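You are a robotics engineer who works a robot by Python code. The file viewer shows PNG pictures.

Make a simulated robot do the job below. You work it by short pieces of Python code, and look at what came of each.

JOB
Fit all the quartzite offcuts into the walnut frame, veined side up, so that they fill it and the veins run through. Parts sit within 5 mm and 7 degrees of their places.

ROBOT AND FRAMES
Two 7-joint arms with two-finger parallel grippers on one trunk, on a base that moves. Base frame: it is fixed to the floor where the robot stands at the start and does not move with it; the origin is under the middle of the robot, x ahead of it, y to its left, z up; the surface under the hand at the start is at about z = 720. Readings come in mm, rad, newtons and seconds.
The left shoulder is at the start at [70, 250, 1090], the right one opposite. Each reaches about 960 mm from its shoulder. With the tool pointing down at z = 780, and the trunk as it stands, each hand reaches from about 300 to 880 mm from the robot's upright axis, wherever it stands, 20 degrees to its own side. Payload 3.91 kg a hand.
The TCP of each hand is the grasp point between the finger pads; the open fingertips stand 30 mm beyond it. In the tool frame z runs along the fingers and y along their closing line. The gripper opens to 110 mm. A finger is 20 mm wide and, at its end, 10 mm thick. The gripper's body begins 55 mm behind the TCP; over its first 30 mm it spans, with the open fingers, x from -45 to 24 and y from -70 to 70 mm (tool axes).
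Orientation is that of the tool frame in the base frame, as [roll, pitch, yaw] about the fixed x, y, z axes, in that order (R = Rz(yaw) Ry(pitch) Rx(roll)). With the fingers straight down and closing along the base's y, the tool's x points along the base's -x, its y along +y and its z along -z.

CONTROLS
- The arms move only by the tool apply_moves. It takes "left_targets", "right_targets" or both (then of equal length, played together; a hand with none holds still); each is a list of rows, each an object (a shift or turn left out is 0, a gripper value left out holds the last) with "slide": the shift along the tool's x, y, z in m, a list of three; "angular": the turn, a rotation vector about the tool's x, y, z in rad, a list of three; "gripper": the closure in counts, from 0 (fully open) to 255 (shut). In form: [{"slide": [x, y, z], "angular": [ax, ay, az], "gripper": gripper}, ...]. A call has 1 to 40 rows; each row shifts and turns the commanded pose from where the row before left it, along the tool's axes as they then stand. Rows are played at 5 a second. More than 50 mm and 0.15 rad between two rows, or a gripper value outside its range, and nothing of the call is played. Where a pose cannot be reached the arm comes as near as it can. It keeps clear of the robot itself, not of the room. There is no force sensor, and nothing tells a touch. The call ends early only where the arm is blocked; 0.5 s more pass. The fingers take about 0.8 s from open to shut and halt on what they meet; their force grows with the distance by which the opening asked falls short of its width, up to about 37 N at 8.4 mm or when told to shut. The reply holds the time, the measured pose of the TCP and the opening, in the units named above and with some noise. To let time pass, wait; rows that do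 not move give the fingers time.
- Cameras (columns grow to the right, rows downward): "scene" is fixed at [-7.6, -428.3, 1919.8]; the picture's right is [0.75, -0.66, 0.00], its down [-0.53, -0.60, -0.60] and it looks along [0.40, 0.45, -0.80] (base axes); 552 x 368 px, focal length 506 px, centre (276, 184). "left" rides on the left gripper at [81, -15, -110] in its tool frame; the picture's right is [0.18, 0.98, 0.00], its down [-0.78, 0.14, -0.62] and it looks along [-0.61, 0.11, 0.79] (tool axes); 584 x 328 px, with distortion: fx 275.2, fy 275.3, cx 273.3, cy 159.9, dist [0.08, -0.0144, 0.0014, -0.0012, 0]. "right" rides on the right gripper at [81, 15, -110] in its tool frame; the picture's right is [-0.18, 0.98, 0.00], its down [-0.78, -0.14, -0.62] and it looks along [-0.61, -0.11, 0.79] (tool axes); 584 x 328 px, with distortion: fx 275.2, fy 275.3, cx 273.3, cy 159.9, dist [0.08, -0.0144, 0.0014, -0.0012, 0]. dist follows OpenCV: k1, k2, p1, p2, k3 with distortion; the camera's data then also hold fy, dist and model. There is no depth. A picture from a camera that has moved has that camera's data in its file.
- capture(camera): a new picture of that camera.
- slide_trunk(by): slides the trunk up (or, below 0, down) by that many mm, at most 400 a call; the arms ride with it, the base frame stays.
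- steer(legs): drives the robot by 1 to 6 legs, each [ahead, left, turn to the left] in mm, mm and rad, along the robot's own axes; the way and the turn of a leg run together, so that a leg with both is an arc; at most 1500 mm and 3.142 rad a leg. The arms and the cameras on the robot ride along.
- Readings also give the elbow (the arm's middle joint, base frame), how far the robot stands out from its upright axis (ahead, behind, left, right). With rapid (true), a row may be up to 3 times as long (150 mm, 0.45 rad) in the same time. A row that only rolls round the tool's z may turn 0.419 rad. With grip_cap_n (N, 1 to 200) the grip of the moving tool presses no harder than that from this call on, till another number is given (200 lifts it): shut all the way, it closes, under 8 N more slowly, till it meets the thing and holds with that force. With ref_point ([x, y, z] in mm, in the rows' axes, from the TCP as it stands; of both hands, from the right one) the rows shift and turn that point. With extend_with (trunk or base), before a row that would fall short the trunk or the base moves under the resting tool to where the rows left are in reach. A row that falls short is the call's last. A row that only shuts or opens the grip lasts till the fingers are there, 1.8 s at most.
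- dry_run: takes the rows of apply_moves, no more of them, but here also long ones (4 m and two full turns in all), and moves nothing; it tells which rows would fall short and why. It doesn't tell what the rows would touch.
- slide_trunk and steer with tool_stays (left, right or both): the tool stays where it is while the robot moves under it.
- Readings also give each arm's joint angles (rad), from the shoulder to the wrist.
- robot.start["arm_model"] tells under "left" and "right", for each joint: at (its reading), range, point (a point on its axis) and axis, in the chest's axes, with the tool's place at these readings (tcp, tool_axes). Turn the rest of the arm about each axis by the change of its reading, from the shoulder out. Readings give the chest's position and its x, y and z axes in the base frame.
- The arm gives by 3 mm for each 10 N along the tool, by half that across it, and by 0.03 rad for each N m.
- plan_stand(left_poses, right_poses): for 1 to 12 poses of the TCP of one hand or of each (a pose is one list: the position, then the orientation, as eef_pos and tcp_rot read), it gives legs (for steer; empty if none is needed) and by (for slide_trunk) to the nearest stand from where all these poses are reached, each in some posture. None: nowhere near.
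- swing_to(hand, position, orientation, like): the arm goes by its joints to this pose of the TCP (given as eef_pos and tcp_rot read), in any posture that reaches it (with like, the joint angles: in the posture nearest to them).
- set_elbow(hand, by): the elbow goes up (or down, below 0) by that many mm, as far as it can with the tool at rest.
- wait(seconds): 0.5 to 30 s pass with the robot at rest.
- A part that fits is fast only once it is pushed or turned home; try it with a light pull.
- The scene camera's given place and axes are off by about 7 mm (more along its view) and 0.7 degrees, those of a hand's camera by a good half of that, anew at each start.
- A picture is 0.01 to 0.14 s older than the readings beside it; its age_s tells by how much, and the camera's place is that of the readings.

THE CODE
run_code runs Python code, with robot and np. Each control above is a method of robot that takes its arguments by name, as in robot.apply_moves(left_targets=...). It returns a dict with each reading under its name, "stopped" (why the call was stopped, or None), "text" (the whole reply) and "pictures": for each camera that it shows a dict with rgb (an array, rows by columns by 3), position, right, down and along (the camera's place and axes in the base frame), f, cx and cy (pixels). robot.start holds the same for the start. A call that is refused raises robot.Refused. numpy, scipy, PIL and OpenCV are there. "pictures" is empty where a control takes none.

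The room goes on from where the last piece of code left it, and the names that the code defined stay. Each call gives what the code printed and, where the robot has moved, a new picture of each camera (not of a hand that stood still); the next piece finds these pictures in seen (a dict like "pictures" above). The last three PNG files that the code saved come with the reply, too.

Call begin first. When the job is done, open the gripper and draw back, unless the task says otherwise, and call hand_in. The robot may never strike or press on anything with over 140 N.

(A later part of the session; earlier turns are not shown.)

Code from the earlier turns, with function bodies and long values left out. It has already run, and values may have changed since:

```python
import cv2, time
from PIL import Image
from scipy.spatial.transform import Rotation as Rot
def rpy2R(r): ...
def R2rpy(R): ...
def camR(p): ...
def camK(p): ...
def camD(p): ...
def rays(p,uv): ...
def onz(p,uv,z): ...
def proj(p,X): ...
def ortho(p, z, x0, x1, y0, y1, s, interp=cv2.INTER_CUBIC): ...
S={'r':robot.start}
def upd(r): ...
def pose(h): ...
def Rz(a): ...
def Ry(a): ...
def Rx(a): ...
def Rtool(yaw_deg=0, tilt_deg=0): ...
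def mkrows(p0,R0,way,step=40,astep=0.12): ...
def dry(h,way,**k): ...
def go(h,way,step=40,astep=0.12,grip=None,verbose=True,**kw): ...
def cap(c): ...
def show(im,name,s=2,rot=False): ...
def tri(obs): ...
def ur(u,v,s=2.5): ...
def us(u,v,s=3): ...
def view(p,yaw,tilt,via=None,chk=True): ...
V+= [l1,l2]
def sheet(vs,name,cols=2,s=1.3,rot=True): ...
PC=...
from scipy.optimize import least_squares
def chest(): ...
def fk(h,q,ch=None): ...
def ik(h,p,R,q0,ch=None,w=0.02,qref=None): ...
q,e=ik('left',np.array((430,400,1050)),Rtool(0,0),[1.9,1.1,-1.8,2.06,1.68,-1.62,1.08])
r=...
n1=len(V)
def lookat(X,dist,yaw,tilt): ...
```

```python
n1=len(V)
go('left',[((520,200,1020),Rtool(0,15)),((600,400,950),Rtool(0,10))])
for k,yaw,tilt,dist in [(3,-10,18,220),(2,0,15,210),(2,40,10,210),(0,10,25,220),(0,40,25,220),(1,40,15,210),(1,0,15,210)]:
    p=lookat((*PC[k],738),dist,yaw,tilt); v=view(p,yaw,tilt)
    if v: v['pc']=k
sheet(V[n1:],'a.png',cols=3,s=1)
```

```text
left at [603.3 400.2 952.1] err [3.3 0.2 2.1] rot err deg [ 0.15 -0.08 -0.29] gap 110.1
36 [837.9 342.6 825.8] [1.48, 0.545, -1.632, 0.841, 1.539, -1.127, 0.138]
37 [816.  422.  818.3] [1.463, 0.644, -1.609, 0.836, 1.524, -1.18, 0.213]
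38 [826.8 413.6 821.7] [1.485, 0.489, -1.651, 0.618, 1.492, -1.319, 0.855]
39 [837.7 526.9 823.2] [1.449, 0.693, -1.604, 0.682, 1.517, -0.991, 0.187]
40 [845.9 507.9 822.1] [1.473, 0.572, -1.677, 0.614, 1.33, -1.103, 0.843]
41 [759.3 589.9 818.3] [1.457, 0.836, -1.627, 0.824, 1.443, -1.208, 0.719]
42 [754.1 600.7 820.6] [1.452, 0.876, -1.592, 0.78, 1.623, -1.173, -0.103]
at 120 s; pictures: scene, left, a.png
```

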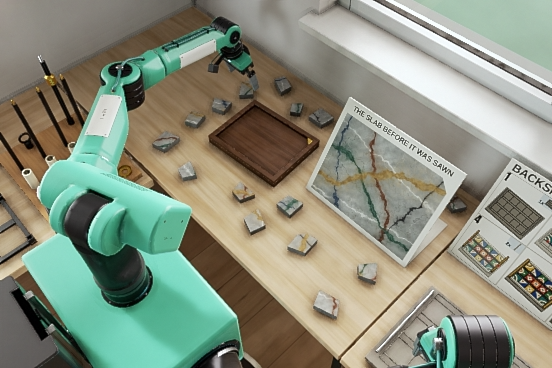

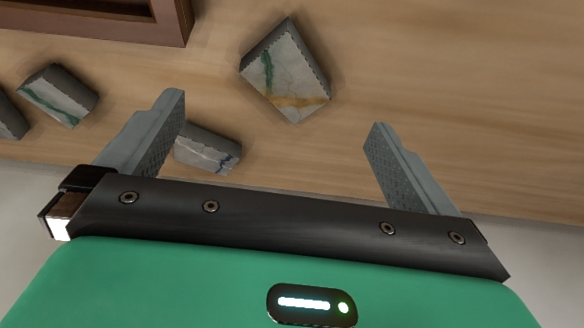

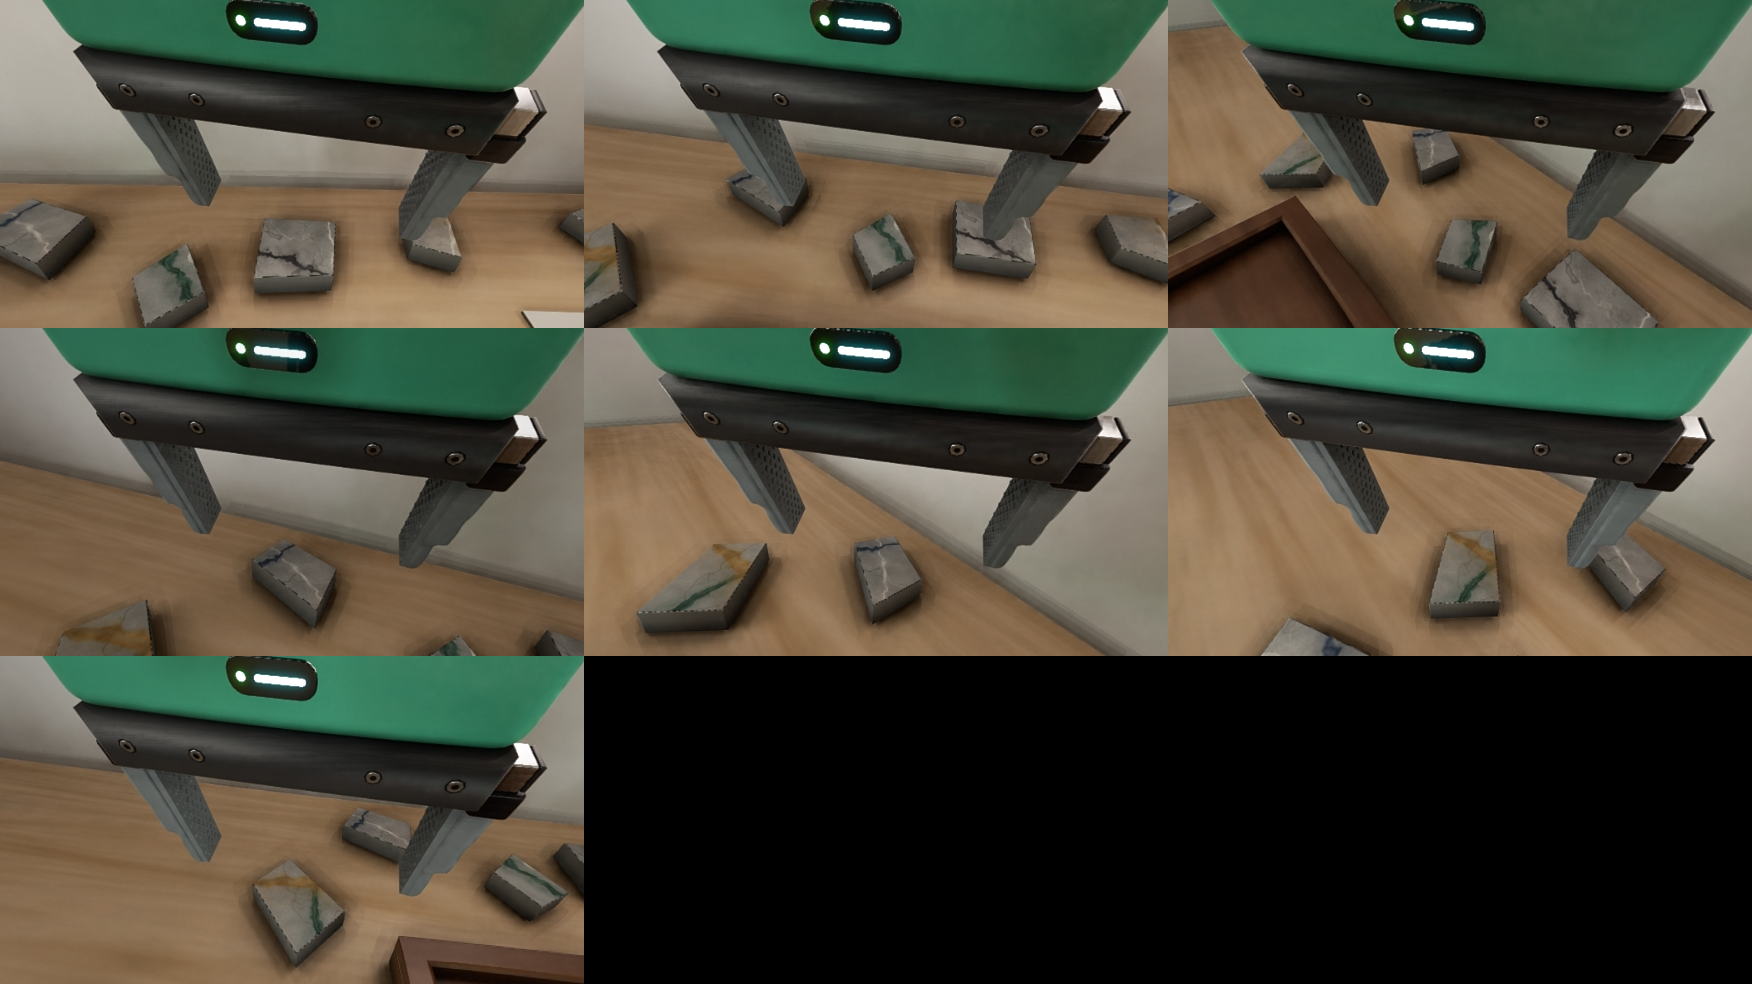

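```python
for i,v in enumerate(V): v['id']=i
MASK=np.full((328,584),255,np.uint8)
poly=np.array([(0,328),(0,318),(52,244),(34,214),(58,182),(74,162),(88,162),(131,109),(149,106),(163,86),(178,85),(188,90),(189,124),(158,176),(380,197),(386,196),(360,150),(374,119),(391,120),(407,147),(422,151),(465,216),(482,218),(514,278),(510,286),(545,328)])
cv2.fillPoly(MASK,[poly],0)
im=V[30]['rgb'].copy(); im[MASK==0]=(im[MASK==0]*0.5+np.array([100,0,0])).astype(np.uint8); show(im,'m.png',2)
CAL={'dr':np.zeros(3),'dt':np.zeros(3)}
def corr(v,cal=None):
    cal=cal or CAL
    R=camR(v);U,_,Vt=np.linalg.svd(R);R=U@Vt
    q=dict(v);R2=R@Rot.from_rotvec(cal['dr']).as_matrix()
    q['position']=np.array(v['position'])+R@cal['dt']
    q['right'],q['down'],q['along']=R2.T
    return q
def patch(v,c,z,half=45,s=3,mask=MASK,ang=0):
    n=int(2*half*s); jj,ii=np.meshgrid(np.arange(n),np.arange(n))
    a=(half-(ii.ravel()+.5)/s); b=(half-(jj.ravel()+.5)/s)
    ca,sa=np.cos(ang),np.sin(ang)
    X=np.c_[c[0]+ca*a-sa*b,c[1]+sa*a+ca*b,np.full(n*n,z)]
    uv=proj(v,X).astype(np.float32);mx,my=uv[:,0].reshape(n,n),uv[:,1].reshape(n,n)
    return cv2.remap(v['rgb'],mx,my,cv2.INTER_CUBIC),cv2.remap(mask,mx,my,cv2.INTER_NEAREST)>0
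ims=[]
for k in range(14):
    vs=[v for v in V if v.get('pc')==k]
    if len(vs)<2: vs=vs*2
    for v in vs[:2]:
        a,m=patch(corr(v),PC[k],738,50,2.5);a=a.copy();cv2.putText(a,f"{k}/{v['id']}",(3,18),0,.6,(255,0,0),2);ims.append(a)
sheet(ims,'a.png',cols=6,s=1,rot=False)
```

```text
at 120 s; pictures: m.png, a.png
```

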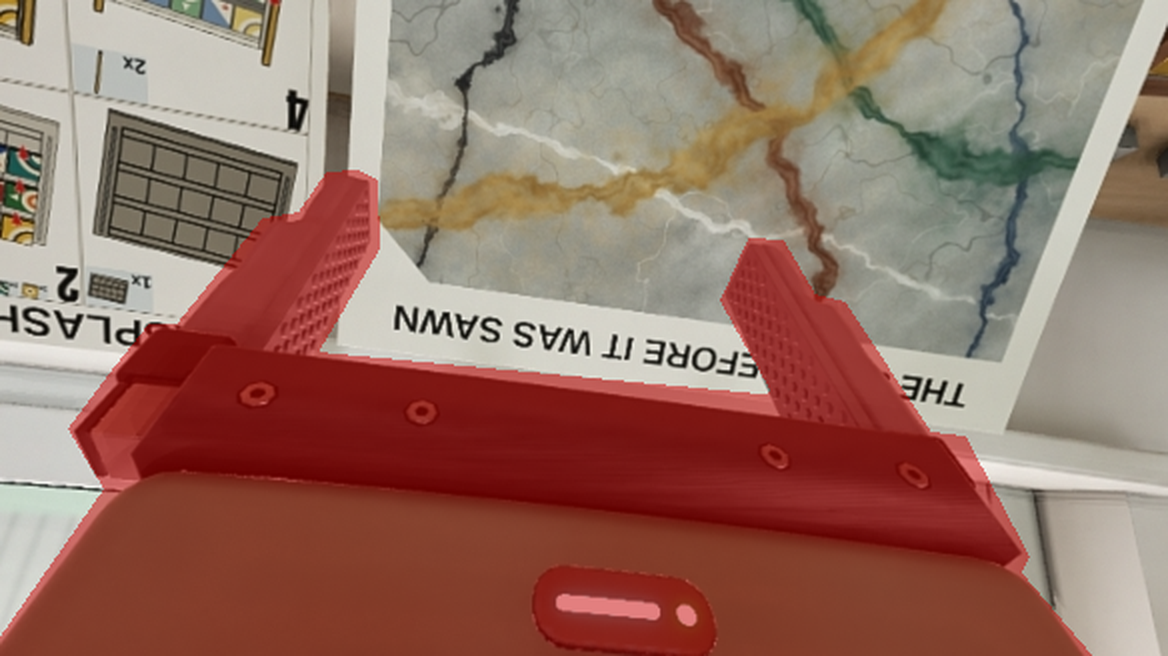

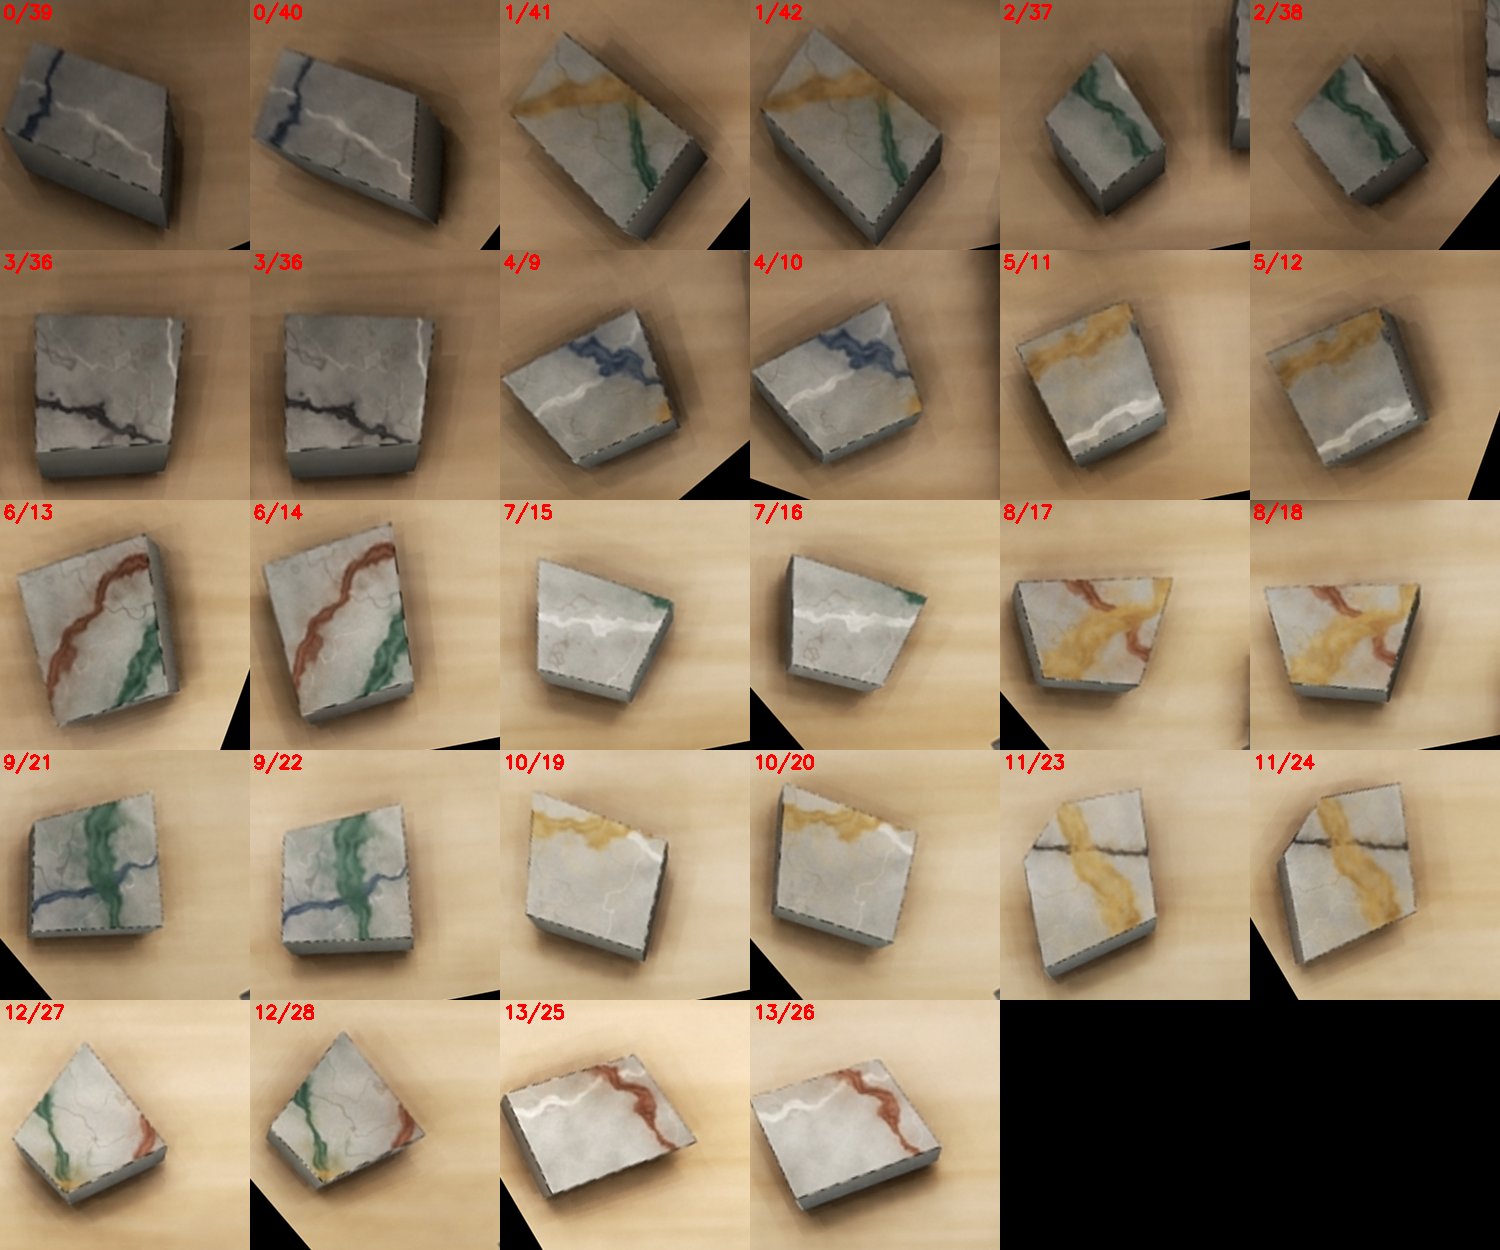

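```python
RP={0:(39,[(33,41),(168,90),(163,199),(3,128)]),1:(41,[(65,34),(195,138),(123,228),(10,112)]),2:(37,[(103,53),(164,146),(100,191),(44,122)]),
3:(36,[(35,65),(185,68),(171,195),(36,201)]),4:(9,[(2,128),(137,59),(171,169),(78,213)]),5:(11,[(17,96),(131,52),(161,160),(71,203)]),
6:(13,[(17,75),(144,35),(163,192),(57,223)]),7:(15,[(38,60),(173,103),(133,190),(39,170)]),8:(17,[(19,80),(172,78),(140,185),(42,175)]),
9:(21,[(35,72),(152,42),(162,176),(32,175)]),10:(19,[(34,42),(167,92),(143,202),(27,163)]),11:(23,[(61,53),(140,39),(156,166),(42,216),(24,110)]),
12:(27,[(85,42),(166,148),(68,192),(12,138)]),13:(25,[(8,93),(132,54),(196,142),(54,194)])}
UV0={}
for k,(vi,pts) in RP.items():
    pts=np.array(pts,float)
    X=np.c_[PC[k][0]+50-pts[:,1]/2.5,PC[k][1]+50-pts[:,0]/2.5,np.full(len(pts),738)]
    UV0[k]=(vi,proj(corr(V[vi],{'dr':np.zeros(3),'dt':np.zeros(3)}),X))
ZT=738.
def feat(a):
    a=a.astype(np.float32)+8
    l=np.log(a); g=l.mean(2)
    return np.dstack([g-cv2.GaussianBlur(g,(0,0),14),l[...,0]-g,l[...,2]-g]).astype(np.float32)
def w2p(X,c,half,s): X=np.array(X);return np.c_[(c[1]+half-X[:,1])*s-.5,(c[0]+half-X[:,0])*s-.5]
def p2w(u,c,half,s): u=np.array(u,float).reshape(-1,2);return np.c_[c[0]+half-(u[:,1]+.5)/s,c[1]+half-(u[:,0]+.5)/s]
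def polymask(pp,n,er=0):
    m=np.zeros((n,n) if np.isscalar(n) else n,np.uint8);cv2.fillPoly(m,[np.round(pp*16).astype(np.int32)],255,shift=4)
    if er>0: m=cv2.erode(m,cv2.getStructuringElement(cv2.MORPH_ELLIPSE,(2*er+1,2*er+1)))
    return m>0
from scipy.ndimage import map_coordinates
def align(A,mA,B,rng=24,model='sim'):
    # find warp of points in A (mask mA) into B; A,B rgb
    la=np.log(A.astype(np.float32)+8);lb=np.log(B.astype(np.float32)+8)
    la=cv2.GaussianBlur(la,(0,0),1.2);lb=cv2.GaussianBlur(lb,(0,0),1.2)
    ys,xs=np.nonzero(mA);sel=(ys%2==0)&(xs%2==0);ys=ys[sel];xs=xs[sel]
    c=np.array([xs.mean(),ys.mean()]);d=np.c_[xs,ys]-c
    Bs=np.c_[np.ones(len(d)),d/50];Q,_=np.linalg.qr(Bs)
    def nz(t): t=t-Q@(Q.T@t);return t/np.linalg.norm(t)
    ta=nz(la[ys,xs]);best=(-2,0,0)
    for dy in range(-rng,rng+1,2):
        for dx in range(-rng,rng+1,2):
            t=nz(lb[np.clip(ys+dy,0,B.shape[0]-1),np.clip(xs+dx,0,B.shape[1]-1)]);s=(t*ta).sum()
            if s>best[0]: best=(s,dx,dy)
    def W(p,d):
        if model=='sim': M=np.array([[1+p[3]/100,-p[2]/100],[p[2]/100,1+p[3]/100]])
        else: M=np.array([[np.cos(p[2]/100),-np.sin(p[2]/100)],[np.sin(p[2]/100),np.cos(p[2]/100)]])
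        return d@M.T+c+p[:2]
    def f(p):
        w=W(p,d);t=np.stack([map_coordinates(lb[...,i],[w[:,1],w[:,0]],order=1,mode='nearest') for i in range(3)],1)
        return np.r_[(nz(t)-ta).ravel(),p[3]*1e-3]
    s=least_squares(f,[best[1],best[2],0,0],diff_step=None,x_scale=1,jac=lambda p:np.stack([(f(p+e*.2)-f(p-e*.2))/.4 for e in np.eye(4)],1),max_nfev=20)
    return (lambda u:W(s.x,np.array(u)-c)),1-s.cost,s.x
def gather():
    obs=[]
    for k,(vi,uv) in UV0.items():
        v0=corr(V[vi]);Pw=onz(v0,uv,ZT);c=Pw.mean(0)[:2]
        A,_=patch(v0,c,ZT,55,3);pp=w2p(Pw,c,55,3);mA=polymask(pp,330,7)
        ctr=pp.mean(0);vp=ctr+(pp[:4]-ctr)*.5
        for j,u in enumerate(vp): obs.append((vi,(k,j),proj(v0,np.r_[p2w(u,c,55,3)[0],ZT])[0],1.))
        for v in V:
            if v['id']==vi or v.get('moved'): continue
            v1=corr(v);dv=np.r_[c,ZT]-v1['position'];dist=np.linalg.norm(dv)
            if dist>430 or -dv[2]/dist<0.6: continue
            B,mB=patch(v1,c,ZT,55,3)
            if mB[polymask(pp,330)].mean()<0.985: continue
            Wf,sc_,x=align(A,mA,B)
            if sc_<0.85: continue
            for j,u in enumerate(Wf(vp)): obs.append((v['id'],(k,j),proj(v1,np.r_[p2w(u,c,55,3)[0],ZT])[0],1.))
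    return obs
t0=time.time();OBS=gather();print(len(OBS)/4,time.time()-t0)
def BA(obs):
    keys=sorted(set(o[1] for o in obs));ki={k:i for i,k in enumerate(keys)}
    vid=np.array([o[0] for o in obs]);kid=np.array([ki[o[1]] for o in obs]);uv=np.array([o[2] for o in obs])
    def pts(x):
        cal={'dr':x[:3]/1000,'dt':x[3:6]};X=np.zeros((len(obs),3));D=np.zeros(len(obs))
        for i in set(vid):
            v=corr(V[i],cal);X[vid==i]=onz(v,uv[vid==i],x[6]);D[vid==i]=np.linalg.norm(X[vid==i]-v['position'],axis=1)
        w=(200/D)**2
        M=np.stack([np.bincount(kid,X[:,a]*w**2)/np.bincount(kid,w**2) for a in range(2)],1)
        return (X[:,:2]-M[kid])*w[:,None]
    def f(x): return np.r_[pts(x).ravel()/.4,x[:3]/7,x[3:6]/4]
    s=least_squares(f,np.r_[CAL['dr']*1000,CAL['dt'],ZT],loss='soft_l1')
    r=pts(s.x);print('x',s.x.round(2),'rms',np.sqrt((r**2).mean()),'sd',np.sqrt(np.diag(np.linalg.inv(s.jac.T@s.jac))).round(2))
    return s.x,r,vid
x,r,vid=BA(OBS);CAL={'dr':x[:3]/1000,'dt':x[3:6]};ZT=x[6]
OBS=gather();print(len(OBS)/4)
x,r,vid=BA(OBS);CAL={'dr':x[:3]/1000,'dt':x[3:6]};ZT=x[6]
for i in sorted(set(vid)): print(i,(vid==i).sum()//4,r[vid==i].mean(0).round(2),end=' | ')
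```

```text
38.0 18.96239686012268
x [  3.77  -7.29   2.05  -1.93   2.51  -5.88 740.35] rms 0.3584087838321055 sd [1.88 1.43 1.43 0.36 0.83 0.66 0.91]
37.0
x [  3.95  -7.7    0.98  -1.77   2.25  -5.57 739.81] rms 0.3622087598542104 sd [1.91 1.5  1.46 0.38 0.86 0.69 0.95]
2 1 [-0.53  0.02] | 3 2 [0.14 0.12] | 4 2 [ 0.19 -0.08] | 5 1 [0.07 0.09] | 6 1 [ 0.09 -0.24] | 7 1 [-0.18 -0.28] | 9 1 [ 0.08 -0.07] | 10 1 [-0.16  0.1 ] | 11 1 [-0.07 -0.38] | 12 1 [0.07 0.38] | 13 1 [-0.47 -0.07] | 14 1 [0.47 0.07] | 15 1 [ 0.42 -0.05] | 16 1 [-0.39  0.05] | 17 1 [-0.18  0.32] | 18 1 [ 0.24 -0.25] | 19 1 [-0.11 -0.65] | 20 1 [0.11 0.65] | 21 1 [0.75 0.66] | 22 1 [-0.8  -0.71] | 23 1 [-0.06  0.69] | 24 1 [ 0.06 -0.66] | 25 1 [-0.28 -0.04] | 26 1 [0.28 0.04] | 27 1 [-0.89  0.61] | 28 1 [ 0.86 -0.59] | 36 2 [ 0.1  -0.01] | 37 1 [-0.54 -0.35] | 38 1 [0.42 0.38] | 39 1 [ 0.33 -0.12] | 40 2 [-0.3  -0.05] | 41 1 [0.19 0.2 ] | 42 1 [-0.03 -0.05] |
at 120 s; pictures: none, as the robot has not moved
```

```python
T=[]
for i in range(8):
    v=cap('left');T.append(v);print(v['t'],v['tp'],S['r']['left_tcp_rot'],v['position'],v['along'],v['age_s'],S['r']['left_joint angles'])
g=[cv2.cvtColor(t['rgb'],cv2.COLOR_RGB2GRAY).astype(np.float32)[:100,200:380] for t in T]
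print([np.round(cv2.phaseCorrelate(g[0],x)[0],2) for x in g],[np.std(g[0]-x).round(2) for x in g])
for i in range(5):
    r=upd(robot.wait(seconds=0.5));print(r['time'],r['left_eef_pos'],r['left_tcp_rot'],r['left_joint angles'],r['chest position'])
for v in V[20:29]:
    print(v['id'],(v['tR'].T@(v['position']-v['tp'])).round(1),(v['tR'].T@v['along']).round(4))
```

```text
None [754.1 600.7 820.6] [3.139, 0.261, -3.142] [646.9 585.2 907.7] [ 0.7885  0.1171 -0.6039] 0.093 [1.452, 0.876, -1.592, 0.78, 1.623, -1.173, -0.103]
None [754.1 600.7 820.6] [3.139, 0.261, -3.142] [646.9 585.2 907.7] [ 0.7885  0.1171 -0.6039] 0.093 [1.452, 0.876, -1.592, 0.78, 1.623, -1.173, -0.103]
None [754.1 600.7 820.6] [3.139, 0.261, -3.142] [646.9 585.2 907.7] [ 0.7885  0.1171 -0.6039] 0.093 [1.452, 0.876, -1.592, 0.78, 1.623, -1.173, -0.103]
None [754.1 600.7 820.6] [3.139, 0.261, -3.142] [646.9 585.2 907.7] [ 0.7885  0.1171 -0.6039] 0.093 [1.452, 0.876, -1.592, 0.78, 1.623, -1.173, -0.103]
None [754.1 600.7 820.6] [3.139, 0.261, -3.142] [646.9 585.2 907.7] [ 0.7885  0.1171 -0.6039] 0.093 [1.452, 0.876, -1.592, 0.78, 1.623, -1.173, -0.103]
None [754.1 600.7 820.6] [3.139, 0.261, -3.142] [646.9 585.2 907.7] [ 0.7885  0.1171 -0.6039] 0.093 [1.452, 0.876, -1.592, 0.78, 1.623, -1.173, -0.103]
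None [754.1 600.7 820.6] [3.139, 0.261, -3.142] [646.9 585.2 907.7] [ 0.7885  0.1171 -0.6039] 0.093 [1.452, 0.876, -1.592, 0.78, 1.623, -1.173, -0.103]
None [754.1 600.7 820.6] [3.139, 0.261, -3.142] [646.9 585.2 907.7] [ 0.7885  0.1171 -0.6039] 0.093 [1.452, 0.876, -1.592, 0.78, 1.623, -1.173, -0.103]
[array([0., 0.]), array([-0.02,  0.01]), array([0.02, 0.03]), array([-0.01, -0.01]), array([ 0.01, -0.01]), array([-0.01,  0.  ]), array([0.02, 0.05]), array([0.02, 0.  ])] [np.float32(0.0), np.float32(1.32), np.float32(1.24), np.float32(1.06), np.float32(1.87), np.float32(1.92), np.float32(1.08), np.float32(1.35)]
120.8 [754.0, 600.9, 820.6] [3.139, 0.263, -3.138] [1.452, 0.878, -1.592, 0.78, 1.621, -1.173, -0.099] [3.3, 0.7, 1087.7]
121.3 [754.0, 600.9, 820.6] [3.139, 0.263, -3.138] [1.452, 0.878, -1.592, 0.78, 1.621, -1.173, -0.099] [3.3, 0.7, 1087.7]
121.8 [754.0, 600.8, 820.6] [3.139, 0.263, -3.138] [1.452, 0.878, -1.592, 0.78, 1.621, -1.173, -0.099] [3.3, 0.7, 1087.7]
122.4 [754.0, 600.8, 820.6] [3.139, 0.263, -3.138] [1.452, 0.878, -1.592, 0.78, 1.621, -1.173, -0.099] [3.3, 0.7, 1087.7]
122.9 [754.0, 600.8, 820.6] [3.139, 0.263, -3.138] [1.452, 0.878, -1.592, 0.78, 1.621, -1.173, -0.099] [3.3, 0.7, 1087.7]
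20 [  80.8  -14.8 -110.3] [-0.6053  0.1114  0.7882]
21 [  81.8  -14.3 -112.9] [-0.6065  0.1115  0.7872]
22 [  80.3  -16.3 -110.3] [-0.6046  0.109   0.789 ]
23 [  80.2  -15.2 -110.1] [-0.6064  0.1089  0.7876]
24 [  79.8  -16.  -111.5] [-0.6056  0.1084  0.7883]
25 [  81.   -14.7 -110.2] [-0.6082  0.1088  0.7863]
26 [  79.4  -15.  -111.3] [-0.6049  0.1104  0.7885]
27 [  81.3  -14.7 -110.1] [-0.606   0.1112  0.7876]
28 [  80.   -14.3 -111.9] [-0.6068  0.1099  0.7872]
at 123 s; pictures: scene
```

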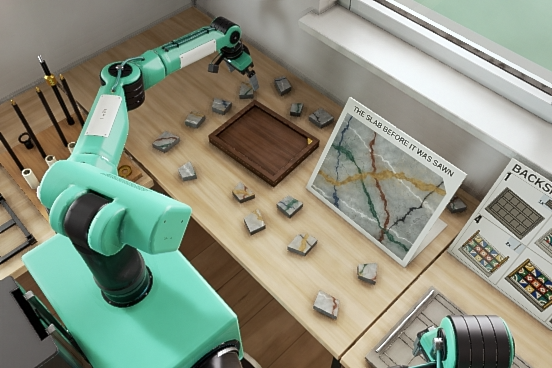

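```python
sift=cv2.SIFT_create(contrastThreshold=0.01)
BV=[v for v in V if v.get('pc')=='board']
KP={}
for v in BV:
    g=cv2.resize(cv2.cvtColor(v['rgb'],cv2.COLOR_RGB2GRAY),None,fx=2,fy=2,interpolation=cv2.INTER_CUBIC)
    kp,de=sift.detectAndCompute(g,cv2.resize(cv2.erode(MASK,np.ones((11,11))),None,fx=2,fy=2))
    KP[v['id']]=((np.array([k.pt for k in kp])+.5)/2-.5,de)
bf=cv2.BFMatcher();BM=[];XX=[]
for a in BV:
    for b in BV:
        if a['id']>=b['id']: continue
        ca,cb=corr(a),corr(b)
        for m,n in bf.knnMatch(KP[a['id']][1],KP[b['id']][1],k=2):
            if m.distance<0.7*n.distance:
                ua,ub=KP[a['id']][0][m.queryIdx],KP[b['id']][0][m.trainIdx]
                X,e=tri([(ca,ua),(cb,ub)])
                if np.abs(e).max()<2.5 and 630<X[0]<830 and -185<X[1]<170 and X[2]>725 and abs((X[0]-650)-(X[2]-720)*.57)<30:
                    BM.append((a['id'],ua,b['id'],ub));XX.append(X)
XX=np.array(XX);print(len(XX))
s=least_squares(lambda p:XX[:,0]-(p[0]+p[1]*XX[:,1]+p[2]*(XX[:,2]-720)),[650,0,.57],loss='soft_l1');print(s.x,np.std(s.fun))
BP=s.x
nB=np.array([1,-BP[1],-BP[2]]);nB/=np.linalg.norm(nB);oB=np.array([BP[0],0,720]);eu=np.array([-BP[1],-1,0]);eu/=np.linalg.norm(eu);ev=np.cross(nB,eu);ev*=np.sign(ev[2])
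print(nB,eu,ev)
def bpatch(v,s=3):
    jj,ii=np.meshgrid(np.arange(400*s),np.arange(330*s))
    X=oB+(jj.ravel()/s-190)[:,None]*eu+(320-ii.ravel()/s)[:,None]*ev
    uv=proj(v,X).astype(np.float32);mx,my=uv[:,0].reshape(jj.shape),uv[:,1].reshape(jj.shape)
    d=np.linalg.norm(X-v['position'],axis=1).reshape(jj.shape)
    return cv2.remap(v['rgb'],mx,my,cv2.INTER_CUBIC),cv2.remap(MASK,mx,my,cv2.INTER_NEAREST)>0,d
BPs=[bpatch(corr(v)) for v in BV]
# refine every view onto the wide view with a homography
def hp(a): 
    g=cv2.cvtColor(a,cv2.COLOR_RGB2GRAY).astype(np.float32);return cv2.GaussianBlur(g,(0,0),2)-cv2.GaussianBlur(g,(0,0),15)
def blend(L):
    acc=0;ws=0
    for a,m,d in L:
        w=np.clip(cv2.distanceTransform(m.astype(np.uint8),cv2.DIST_L2,3)/60,0,1)*(250/d)**5+1e-9*m
        acc=acc+a*w[...,None];ws=ws+w
    return (acc/(ws[...,None]+1e-12)).clip(0,255).astype(np.uint8)
mos=blend(BPs)
for it in range(2):
    L=[]
    for a,m,d in BPs:
        roi=np.zeros(m.shape,bool);roi[40:930,60:1110]=True
        mm=(cv2.erode(m.astype(np.uint8),np.ones((41,41)))>0)&roi
        H=np.eye(3,dtype=np.float32)
        cc,H=cv2.findTransformECC(hp(mos),hp(a),H,cv2.MOTION_HOMOGRAPHY,(3,60,1e-6),mm.astype(np.uint8),1)
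        fl=cv2.WARP_INVERSE_MAP
        L.append((cv2.warpPerspective(a,H,m.shape[::-1],flags=cv2.INTER_CUBIC|fl),cv2.warpPerspective(m.astype(np.uint8),H,m.shape[::-1],flags=cv2.INTER_NEAREST|fl)>0,d))
        if it: print(round(cc,3),(cv2.perspectiveTransform(np.array([[[600,500.]]]),H)-[600,500]).round(1))
    mos=blend(L)
Image.fromarray(mos).save('mos.png')
```

```text
7737
[ 6.40316213e+02 -1.97413229e-02  5.71800847e-01] 6.101725619588351
[ 0.86797644  0.017135   -0.49630967] [ 0.01973748 -0.9998052   0.        ] [0.49621298 0.0097959  0.86814556]
0.998 [[[-1.4 -0.3]]]
0.989 [[[3.8 1. ]]]
0.984 [[[-5.8 -5.2]]]
0.991 [[[ 4.  -0.2]]]
0.995 [[[-0.7  1.2]]]
0.994 [[[-1.5 -0.4]]]
0.987 [[[ 1.2 -2.5]]]
at 123 s; pictures: mos.png
```

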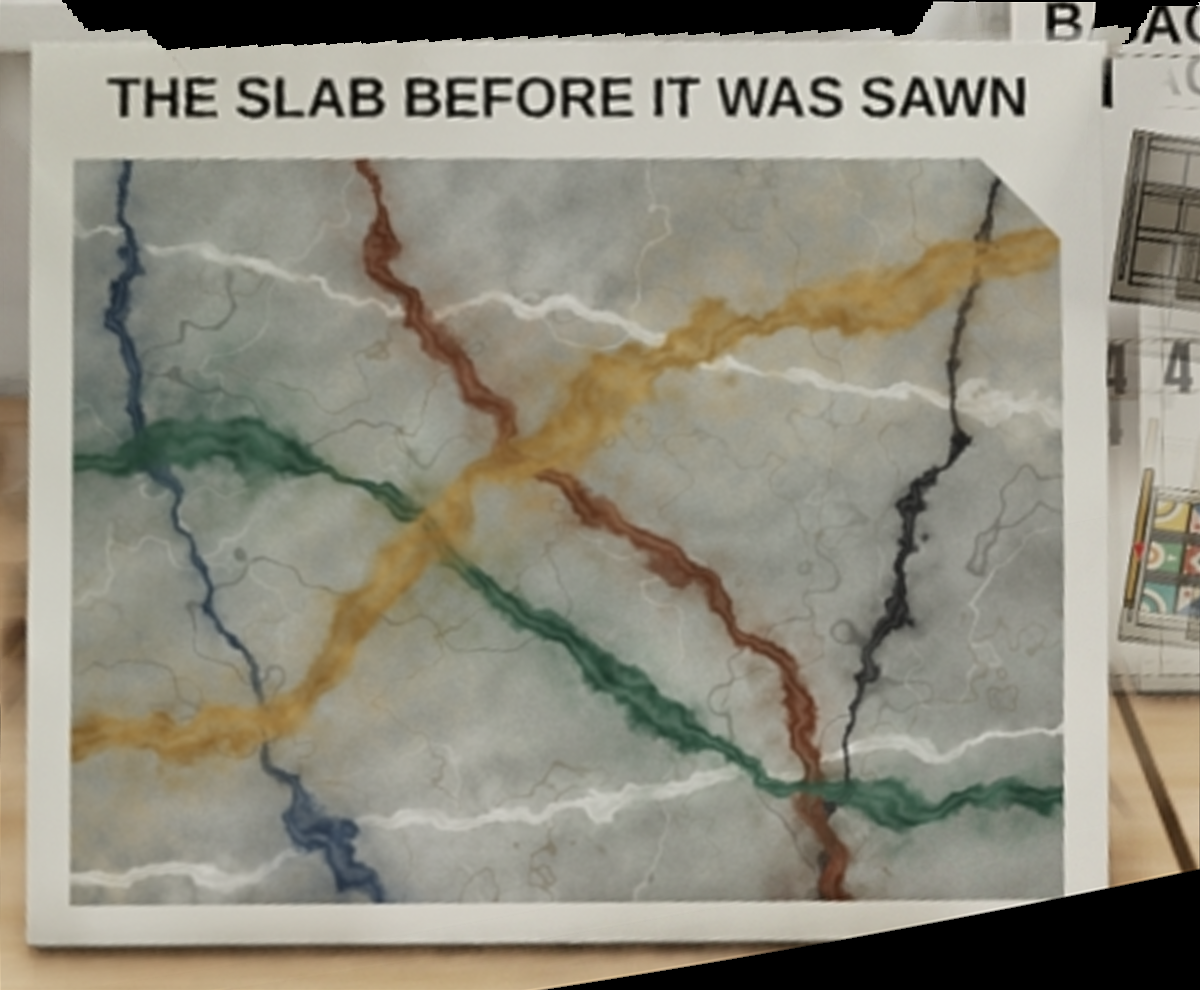

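```python
def settle(t=0.5): return upd(robot.wait(seconds=t))
def view(p,yaw,tilt,via=None,chk=True,tag=None):
    way=(via or [])+[(p,Rtool(yaw,tilt))]
    if chk:
        t=dry('left',way)
        if 'every row' not in t:
            print('skip',p,yaw,tilt,t); return None
    go('left',way,verbose=False)
    settle(1.0)
    v=cap('left'); V.append(v); v['id']=len(V)-1; v['pc']=tag; v['q']=S['r']['left_joint angles']
    print(len(V)-1,v['tp'],S['r']['left_joint angles'])
    return v
n1=len(V)
FC=np.array([665,385.])
for p,yaw,tilt in [((720,470,830),45,0),((730,300,830),-45,0),((610,290,830),-100,0),((590,470,830),110,0),((620,385,1000),5,-15),((660,385,830),5,0)]:
    view(p,yaw,tilt,tag='frame')
sheet(V[n1:],'a.png',cols=3,s=1)
```

```text
43 [719.8 470.6 831.1] [1.517, 0.827, -1.667, 1.045, 1.606, -1.433, 1.004]
44 [731.3 298.5 829.7] [1.508, 0.635, -1.653, 1.176, 1.567, -1.438, -0.241]
45 [609.8 291.2 829.1] [1.531, 0.874, -1.693, 1.684, 1.525, -1.419, -0.934]
skip (590, 470, 830) 110 0 left hand would fall short: row 2 (row 2: joint 7 at its end (1 is at the shoulder); short by 55.0 mm and 0.803 rad; another posture of the arm reaches the last pose; with extend_with the robot looks for a place from which the rows are in reach)
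46 [620.8 386.6 999.8] [1.77, 0.892, -1.646, 1.381, 1.834, -1.885, 0.607]
47 [660.5 386.2 832.5] [1.546, 0.909, -1.709, 1.442, 1.567, -1.408, 0.62]
at 140 s; pictures: scene, left, a.png
```

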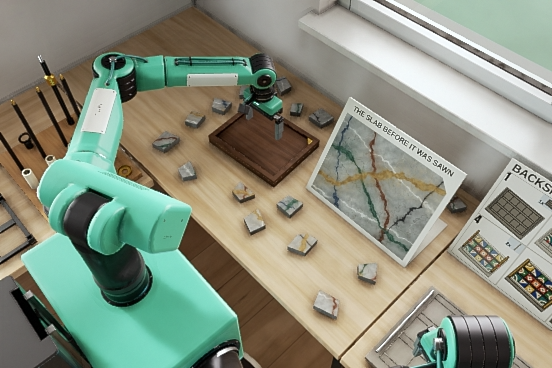

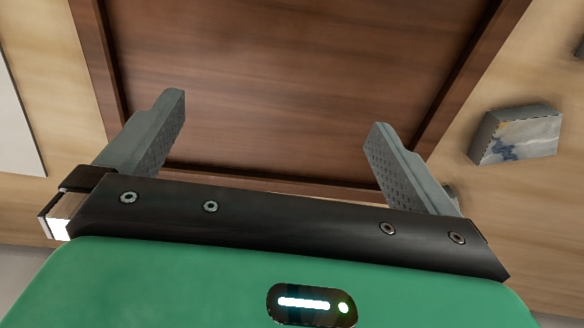

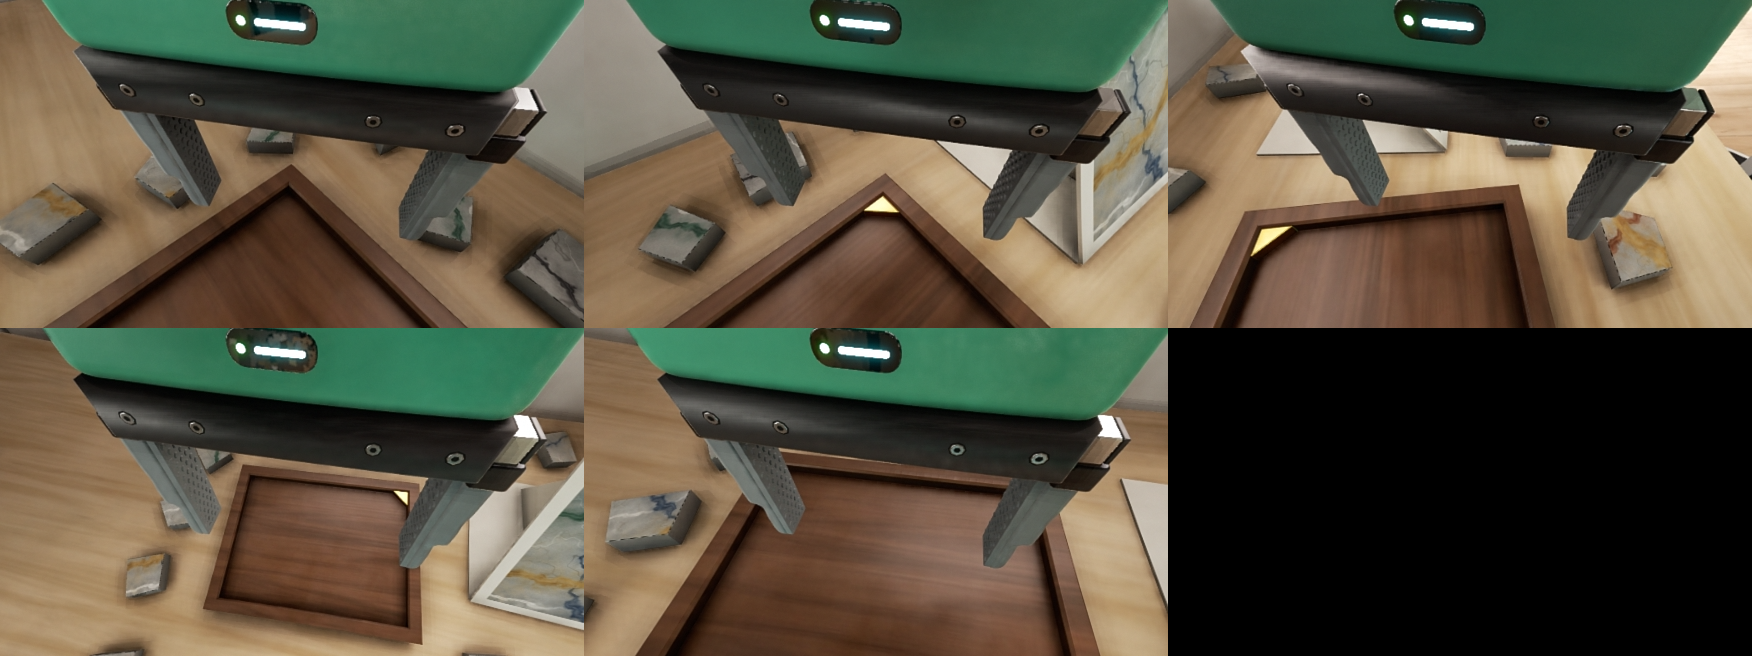

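```python
ims=[]
for i in (46,44,43,45,5,7):
    a,m=patch(corr(V[i]),FC,745,160,2);a=(255*(a/255.)**.7).astype(np.uint8);cv2.putText(a,str(i),(3,18),0,.6,(255,0,0),2);ims.append(a)
sheet(ims,'a.png',cols=3,s=1,rot=False)
show(V[45]['rgb'][::-1,::-1][180:328,50:380],'b.png',4)
```

```text
at 140 s; pictures: a.png, b.png
```

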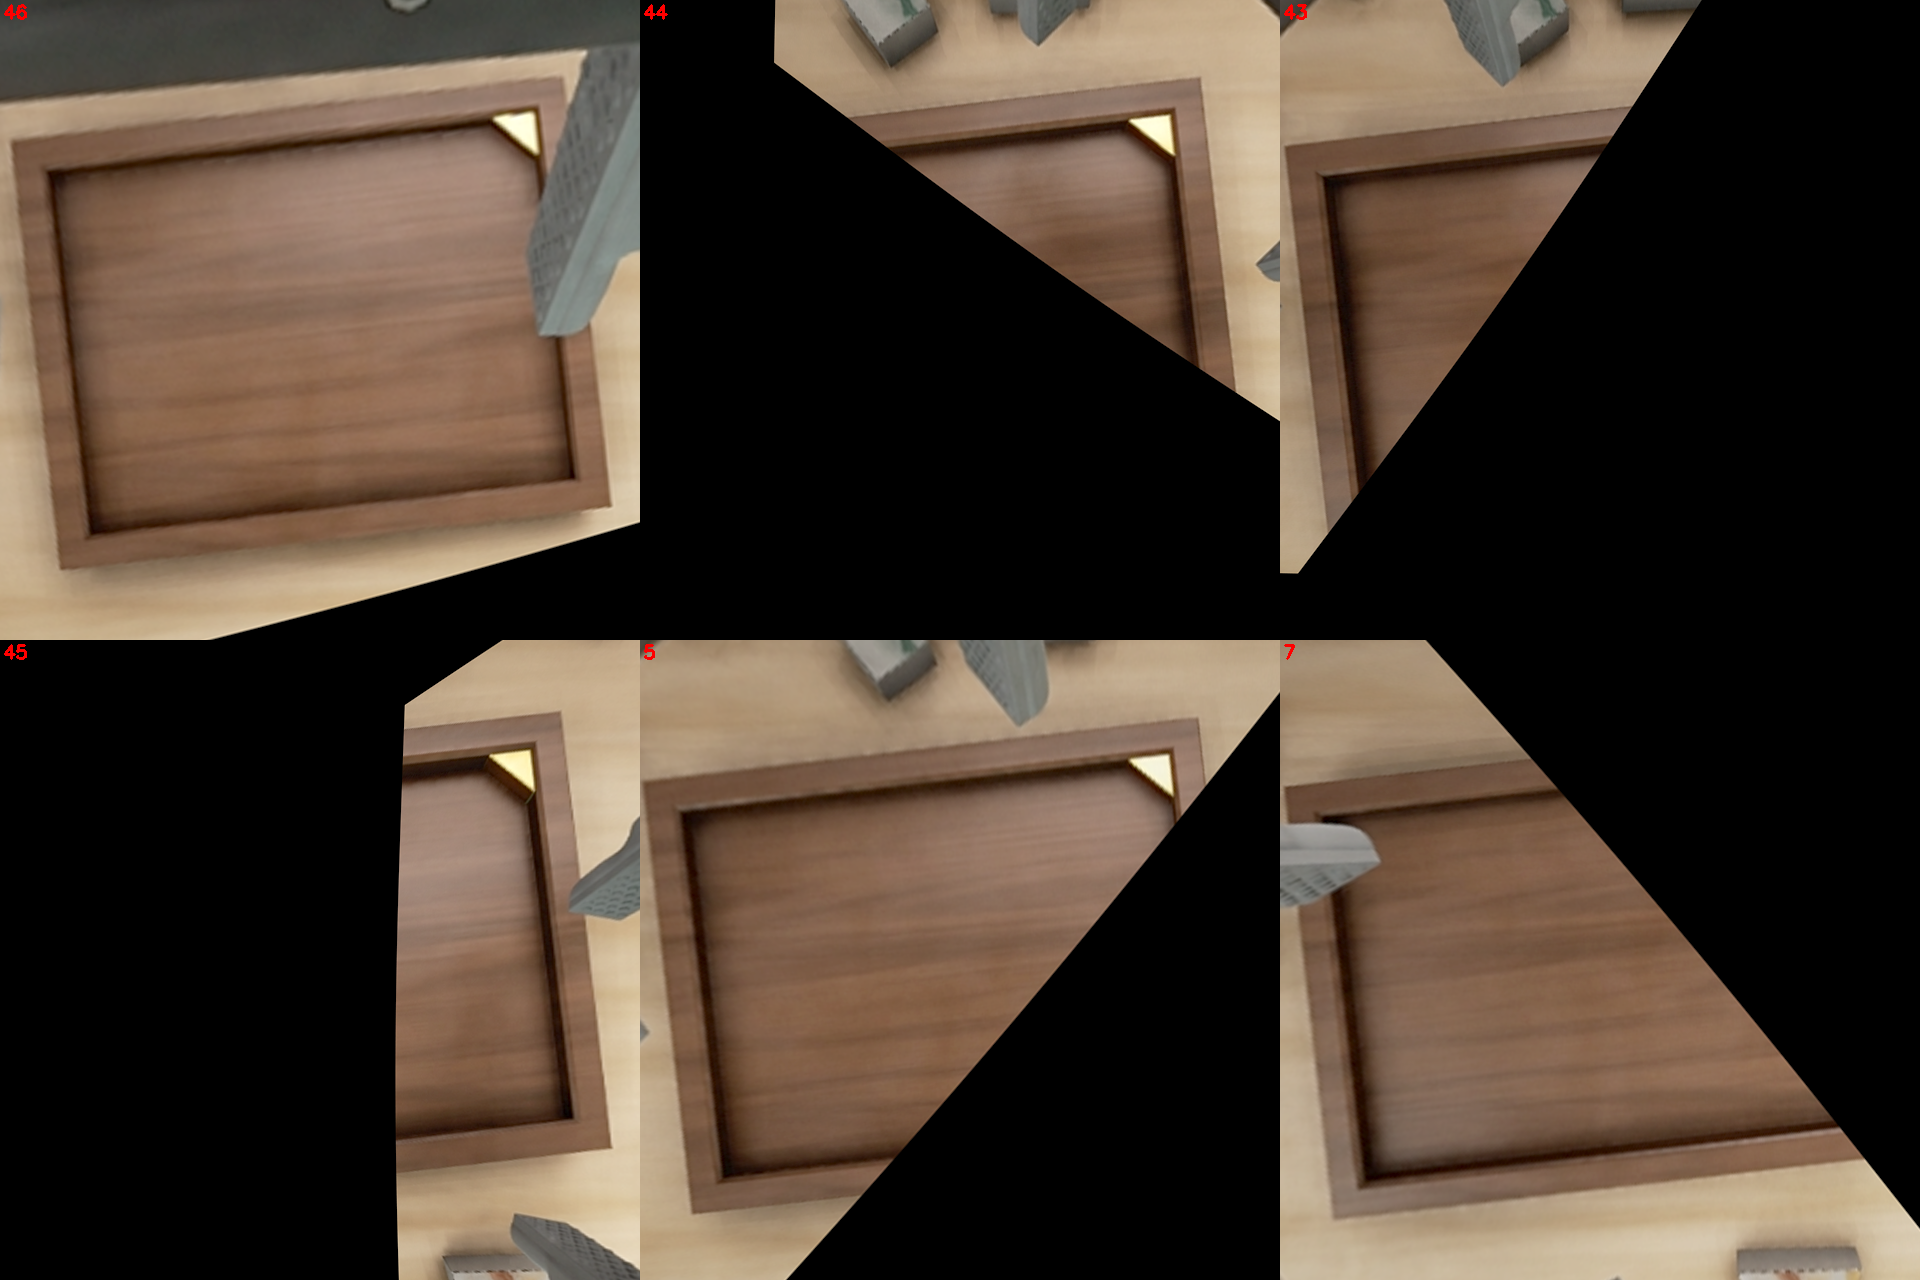

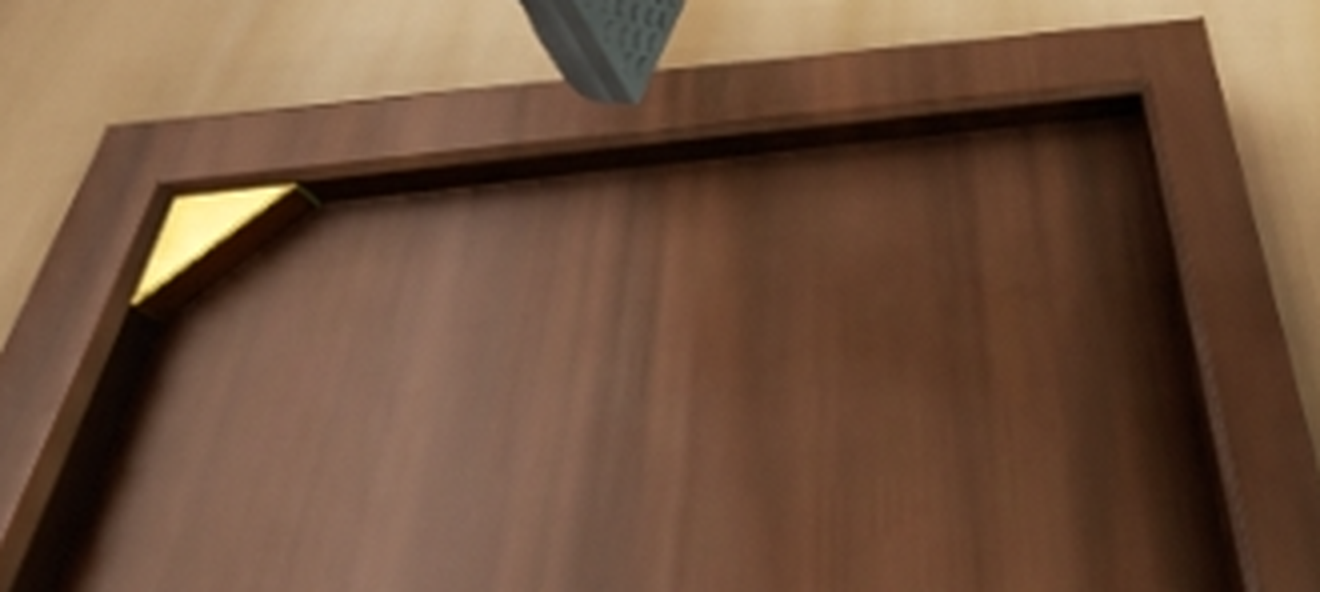

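```python
def R2(a): return np.array([[np.cos(a),-np.sin(a)],[np.sin(a),np.cos(a)]])
# frame coords: u to the right (-y), v ahead (+x)
def f2w(F,uv):
    uv=np.array(uv,float).reshape(-1,2);return np.c_[uv[:,1],-uv[:,0]]@R2(F[2]).T+F[:2]
def w2f(F,X):
    a=(np.array(X,float).reshape(-1,np.shape(X)[-1])[:,:2]-F[:2])@R2(F[2]);return np.c_[-a[:,1],a[:,0]]
c4=p2w([(12,141),(563,78),(612,507),(62,570)],FC,160,2);print(c4)
FR=np.array([*c4.mean(0),np.arctan2(63,551),276,216,745.]);print(FR)
def lum(v):
    if 'L' not in v: v['L']=((v['rgb'].astype(np.float32)/255)**1.0).mean(2)
    return v['L']
def frame_edges(v,F,mask=MASK,rng=4,maxd=450,n=24):
    c=corr(v);L=lum(v);out=[]
    cf=w2f(F,[c['position']])[0];mk=cv2.erode(mask,np.ones((5,5)))
    for e,(ax,sg) in enumerate([(0,1),(0,-1),(1,1),(1,-1)]):
        h=F[3+ax]/2
        if sg*cf[ax]>h-5: continue
        for t in np.linspace(-1,1,n)*(F[4-ax]/2-6):
            offs=np.arange(-rng,rng+.01,.1);P=np.zeros((len(offs),2));P[:,ax]=sg*(h+offs);P[:,1-ax]=t
            X=np.c_[f2w(F,P),np.full(len(P),F[5])];d=np.linalg.norm(X[0]-c['position'])
            if d>maxd or (c['position'][2]-F[5])/d<0.55: continue
            vals=[];ok=True
            for dt in (-2,-1,0,1,2):
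                P2=P.copy();P2[:,1-ax]+=dt;uv=proj(c,np.c_[f2w(F,P2),X[:,2]])
                if uv.min()<2 or uv[:,0].max()>581 or uv[:,1].max()>325 or mk[uv[:,1].astype(int),uv[:,0].astype(int)].min()==0: ok=False;break
                vals.append(map_coordinates(L,[uv[:,1],uv[:,0]],order=1))
            if not ok: continue
            pr=np.mean(vals,0)
            from scipy.ndimage import gaussian_filter1d as g1
            g=g1(pr,5*d/220,order=1,mode='nearest');j=g.argmax()
            if j<6 or j>len(g)-7 or pr[-5:].mean()<1.3*pr[:5].mean(): continue
            out.append((v['id'],e,proj(c,X[j])[0]))
    return out
def BA2(obs,fe,F0,pervw=True):
    keys=sorted(set(o[1] for o in obs));ki={k:i for i,k in enumerate(keys)}
    vid=np.array([o[0] for o in obs]);kid=np.array([ki[o[1]] for o in obs]);uv=np.array([o[2] for o in obs])
    fv=np.array([o[0] for o in fe]);fe_=np.array([o[1] for o in fe]);fuv=np.array([o[2] for o in fe])
    cnt=np.array([((fv==a)&(fe_==b)).sum() for a,b in zip(fv,fe_)]);fw=np.sqrt(np.minimum(cnt,3)/cnt)
    def res(x):
        cal={'dr':x[:3]/1000,'dt':x[3:6]};F=x[7:13].copy();F[2]/=100
        X=np.zeros((len(obs),3));D=np.zeros(len(obs));rf=np.zeros(len(fe));Df=np.zeros(len(fe))
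        for i in set(vid)|set(fv):
            v=corr(V[i],cal)
            if (vid==i).any(): X[vid==i]=onz(v,uv[vid==i],x[6]);D[vid==i]=np.linalg.norm(X[vid==i]-v['position'],axis=1)
            m=fv==i
            if m.any():
                Y=onz(v,fuv[m],F[5]);Df[m]=np.linalg.norm(Y-v['position'],axis=1);q=w2f(F,Y);e=fe_[m];ax=e//2;sg=1-2*(e%2)
                rf[m]=sg*q[np.arange(len(e)),ax]-F[3+ax]/2
        w=(200/D)**1
        M=np.stack([np.bincount(kid,X[:,a]*w**2)/np.bincount(kid,w**2) for a in range(2)],1)
        return (X[:,:2]-M[kid])*w[:,None],rf,200/Df
    def f(x):
        a,b,w=res(x);return np.r_[a.ravel()/.7,b*w*fw/.5,x[:3]/7,x[3:6]/4]
    F=F0.copy();F[2]*=100
    s=least_squares(f,np.r_[CAL['dr']*1000,CAL['dt'],ZT,F],loss='soft_l1')
    a,b,w=res(s.x);print('x',s.x.round(2),'rms',np.sqrt((a**2).mean()),np.sqrt((b**2).mean()),'\nsd',np.sqrt(np.diag(np.linalg.inv(s.jac.T@s.jac))).round(2))
    F=s.x[7:].copy();F[2]/=100
    if pervw:
        for i in sorted(set(fv)): print(i,{int(e):round(float(b[(fv==i)&(fe_==e)].mean()),1) for e in set(fe_[fv==i])},end=' | ')
    return {'dr':s.x[:3]/1000,'dt':s.x[3:6]},s.x[6],F
OBS=gather()
for it in range(2):
    FE=sum([frame_edges(v,FR) for v in V],[]);print(len(FE))
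    CAL,ZT,FR=BA2(OBS,FE,FR,it==1)
```

```text
[[754.25 538.75]
 [785.75 263.25]
 [571.25 238.75]
 [539.75 513.75]]
[6.62750000e+02 3.88625000e+02 1.13843192e-01 2.76000000e+02
 2.16000000e+02 7.45000000e+02]
357
x [  7.07  -4.12   1.68  -2.86   4.27  -6.25 742.13 661.01 389.93  11.62
 271.69 213.06 753.65] rms 0.44212290280668665 0.6425379939176004 
sd [1.18 1.08 0.96 0.33 0.69 0.57 0.85 0.18 0.35 0.14 0.85 0.57 1.07]
529
x [  6.96  -3.69   1.    -2.98   4.9   -6.77 743.07 660.83 390.6   11.62
 272.49 212.43 755.42] rms 0.45139405350965617 0.6872313950696837 
sd [0.98 0.99 0.82 0.32 0.6  0.52 0.78 0.14 0.13 0.12 0.59 0.44 0.81]
0 {2: -0.4} | 1 {0: 0.8, 2: -1.7} | 2 {0: -0.3, 2: -0.8, 3: 0.8} | 3 {0: -0.4, 1: 0.9, 2: 1.2} | 4 {0: 0.2, 1: -0.0, 2: 0.6} | 5 {0: -0.1, 1: 0.5, 2: 0.3, 3: 0.1} | 6 {1: -0.5, 2: 0.2, 3: 0.5} | 7 {1: -0.6, 2: -0.4, 3: 0.4} | 8 {1: 0.2, 2: -0.1, 3: 0.2} | 9 {2: -0.1} | 17 {0: 0.2} | 18 {1: -1.0} | 38 {1: -0.2, 2: 1.0} | 42 {2: 0.2} | 43 {1: -0.2, 2: -1.0} | 44 {0: 0.1, 2: -0.0} | 45 {0: -0.7, 2: 0.2, 3: -0.9} | 46 {0: 1.0, 1: -1.5, 2: 0.7, 3: -0.2} | 47 {0: 0.1, 1: 0.9} |
at 140 s; pictures: none, as the robot has not moved
```

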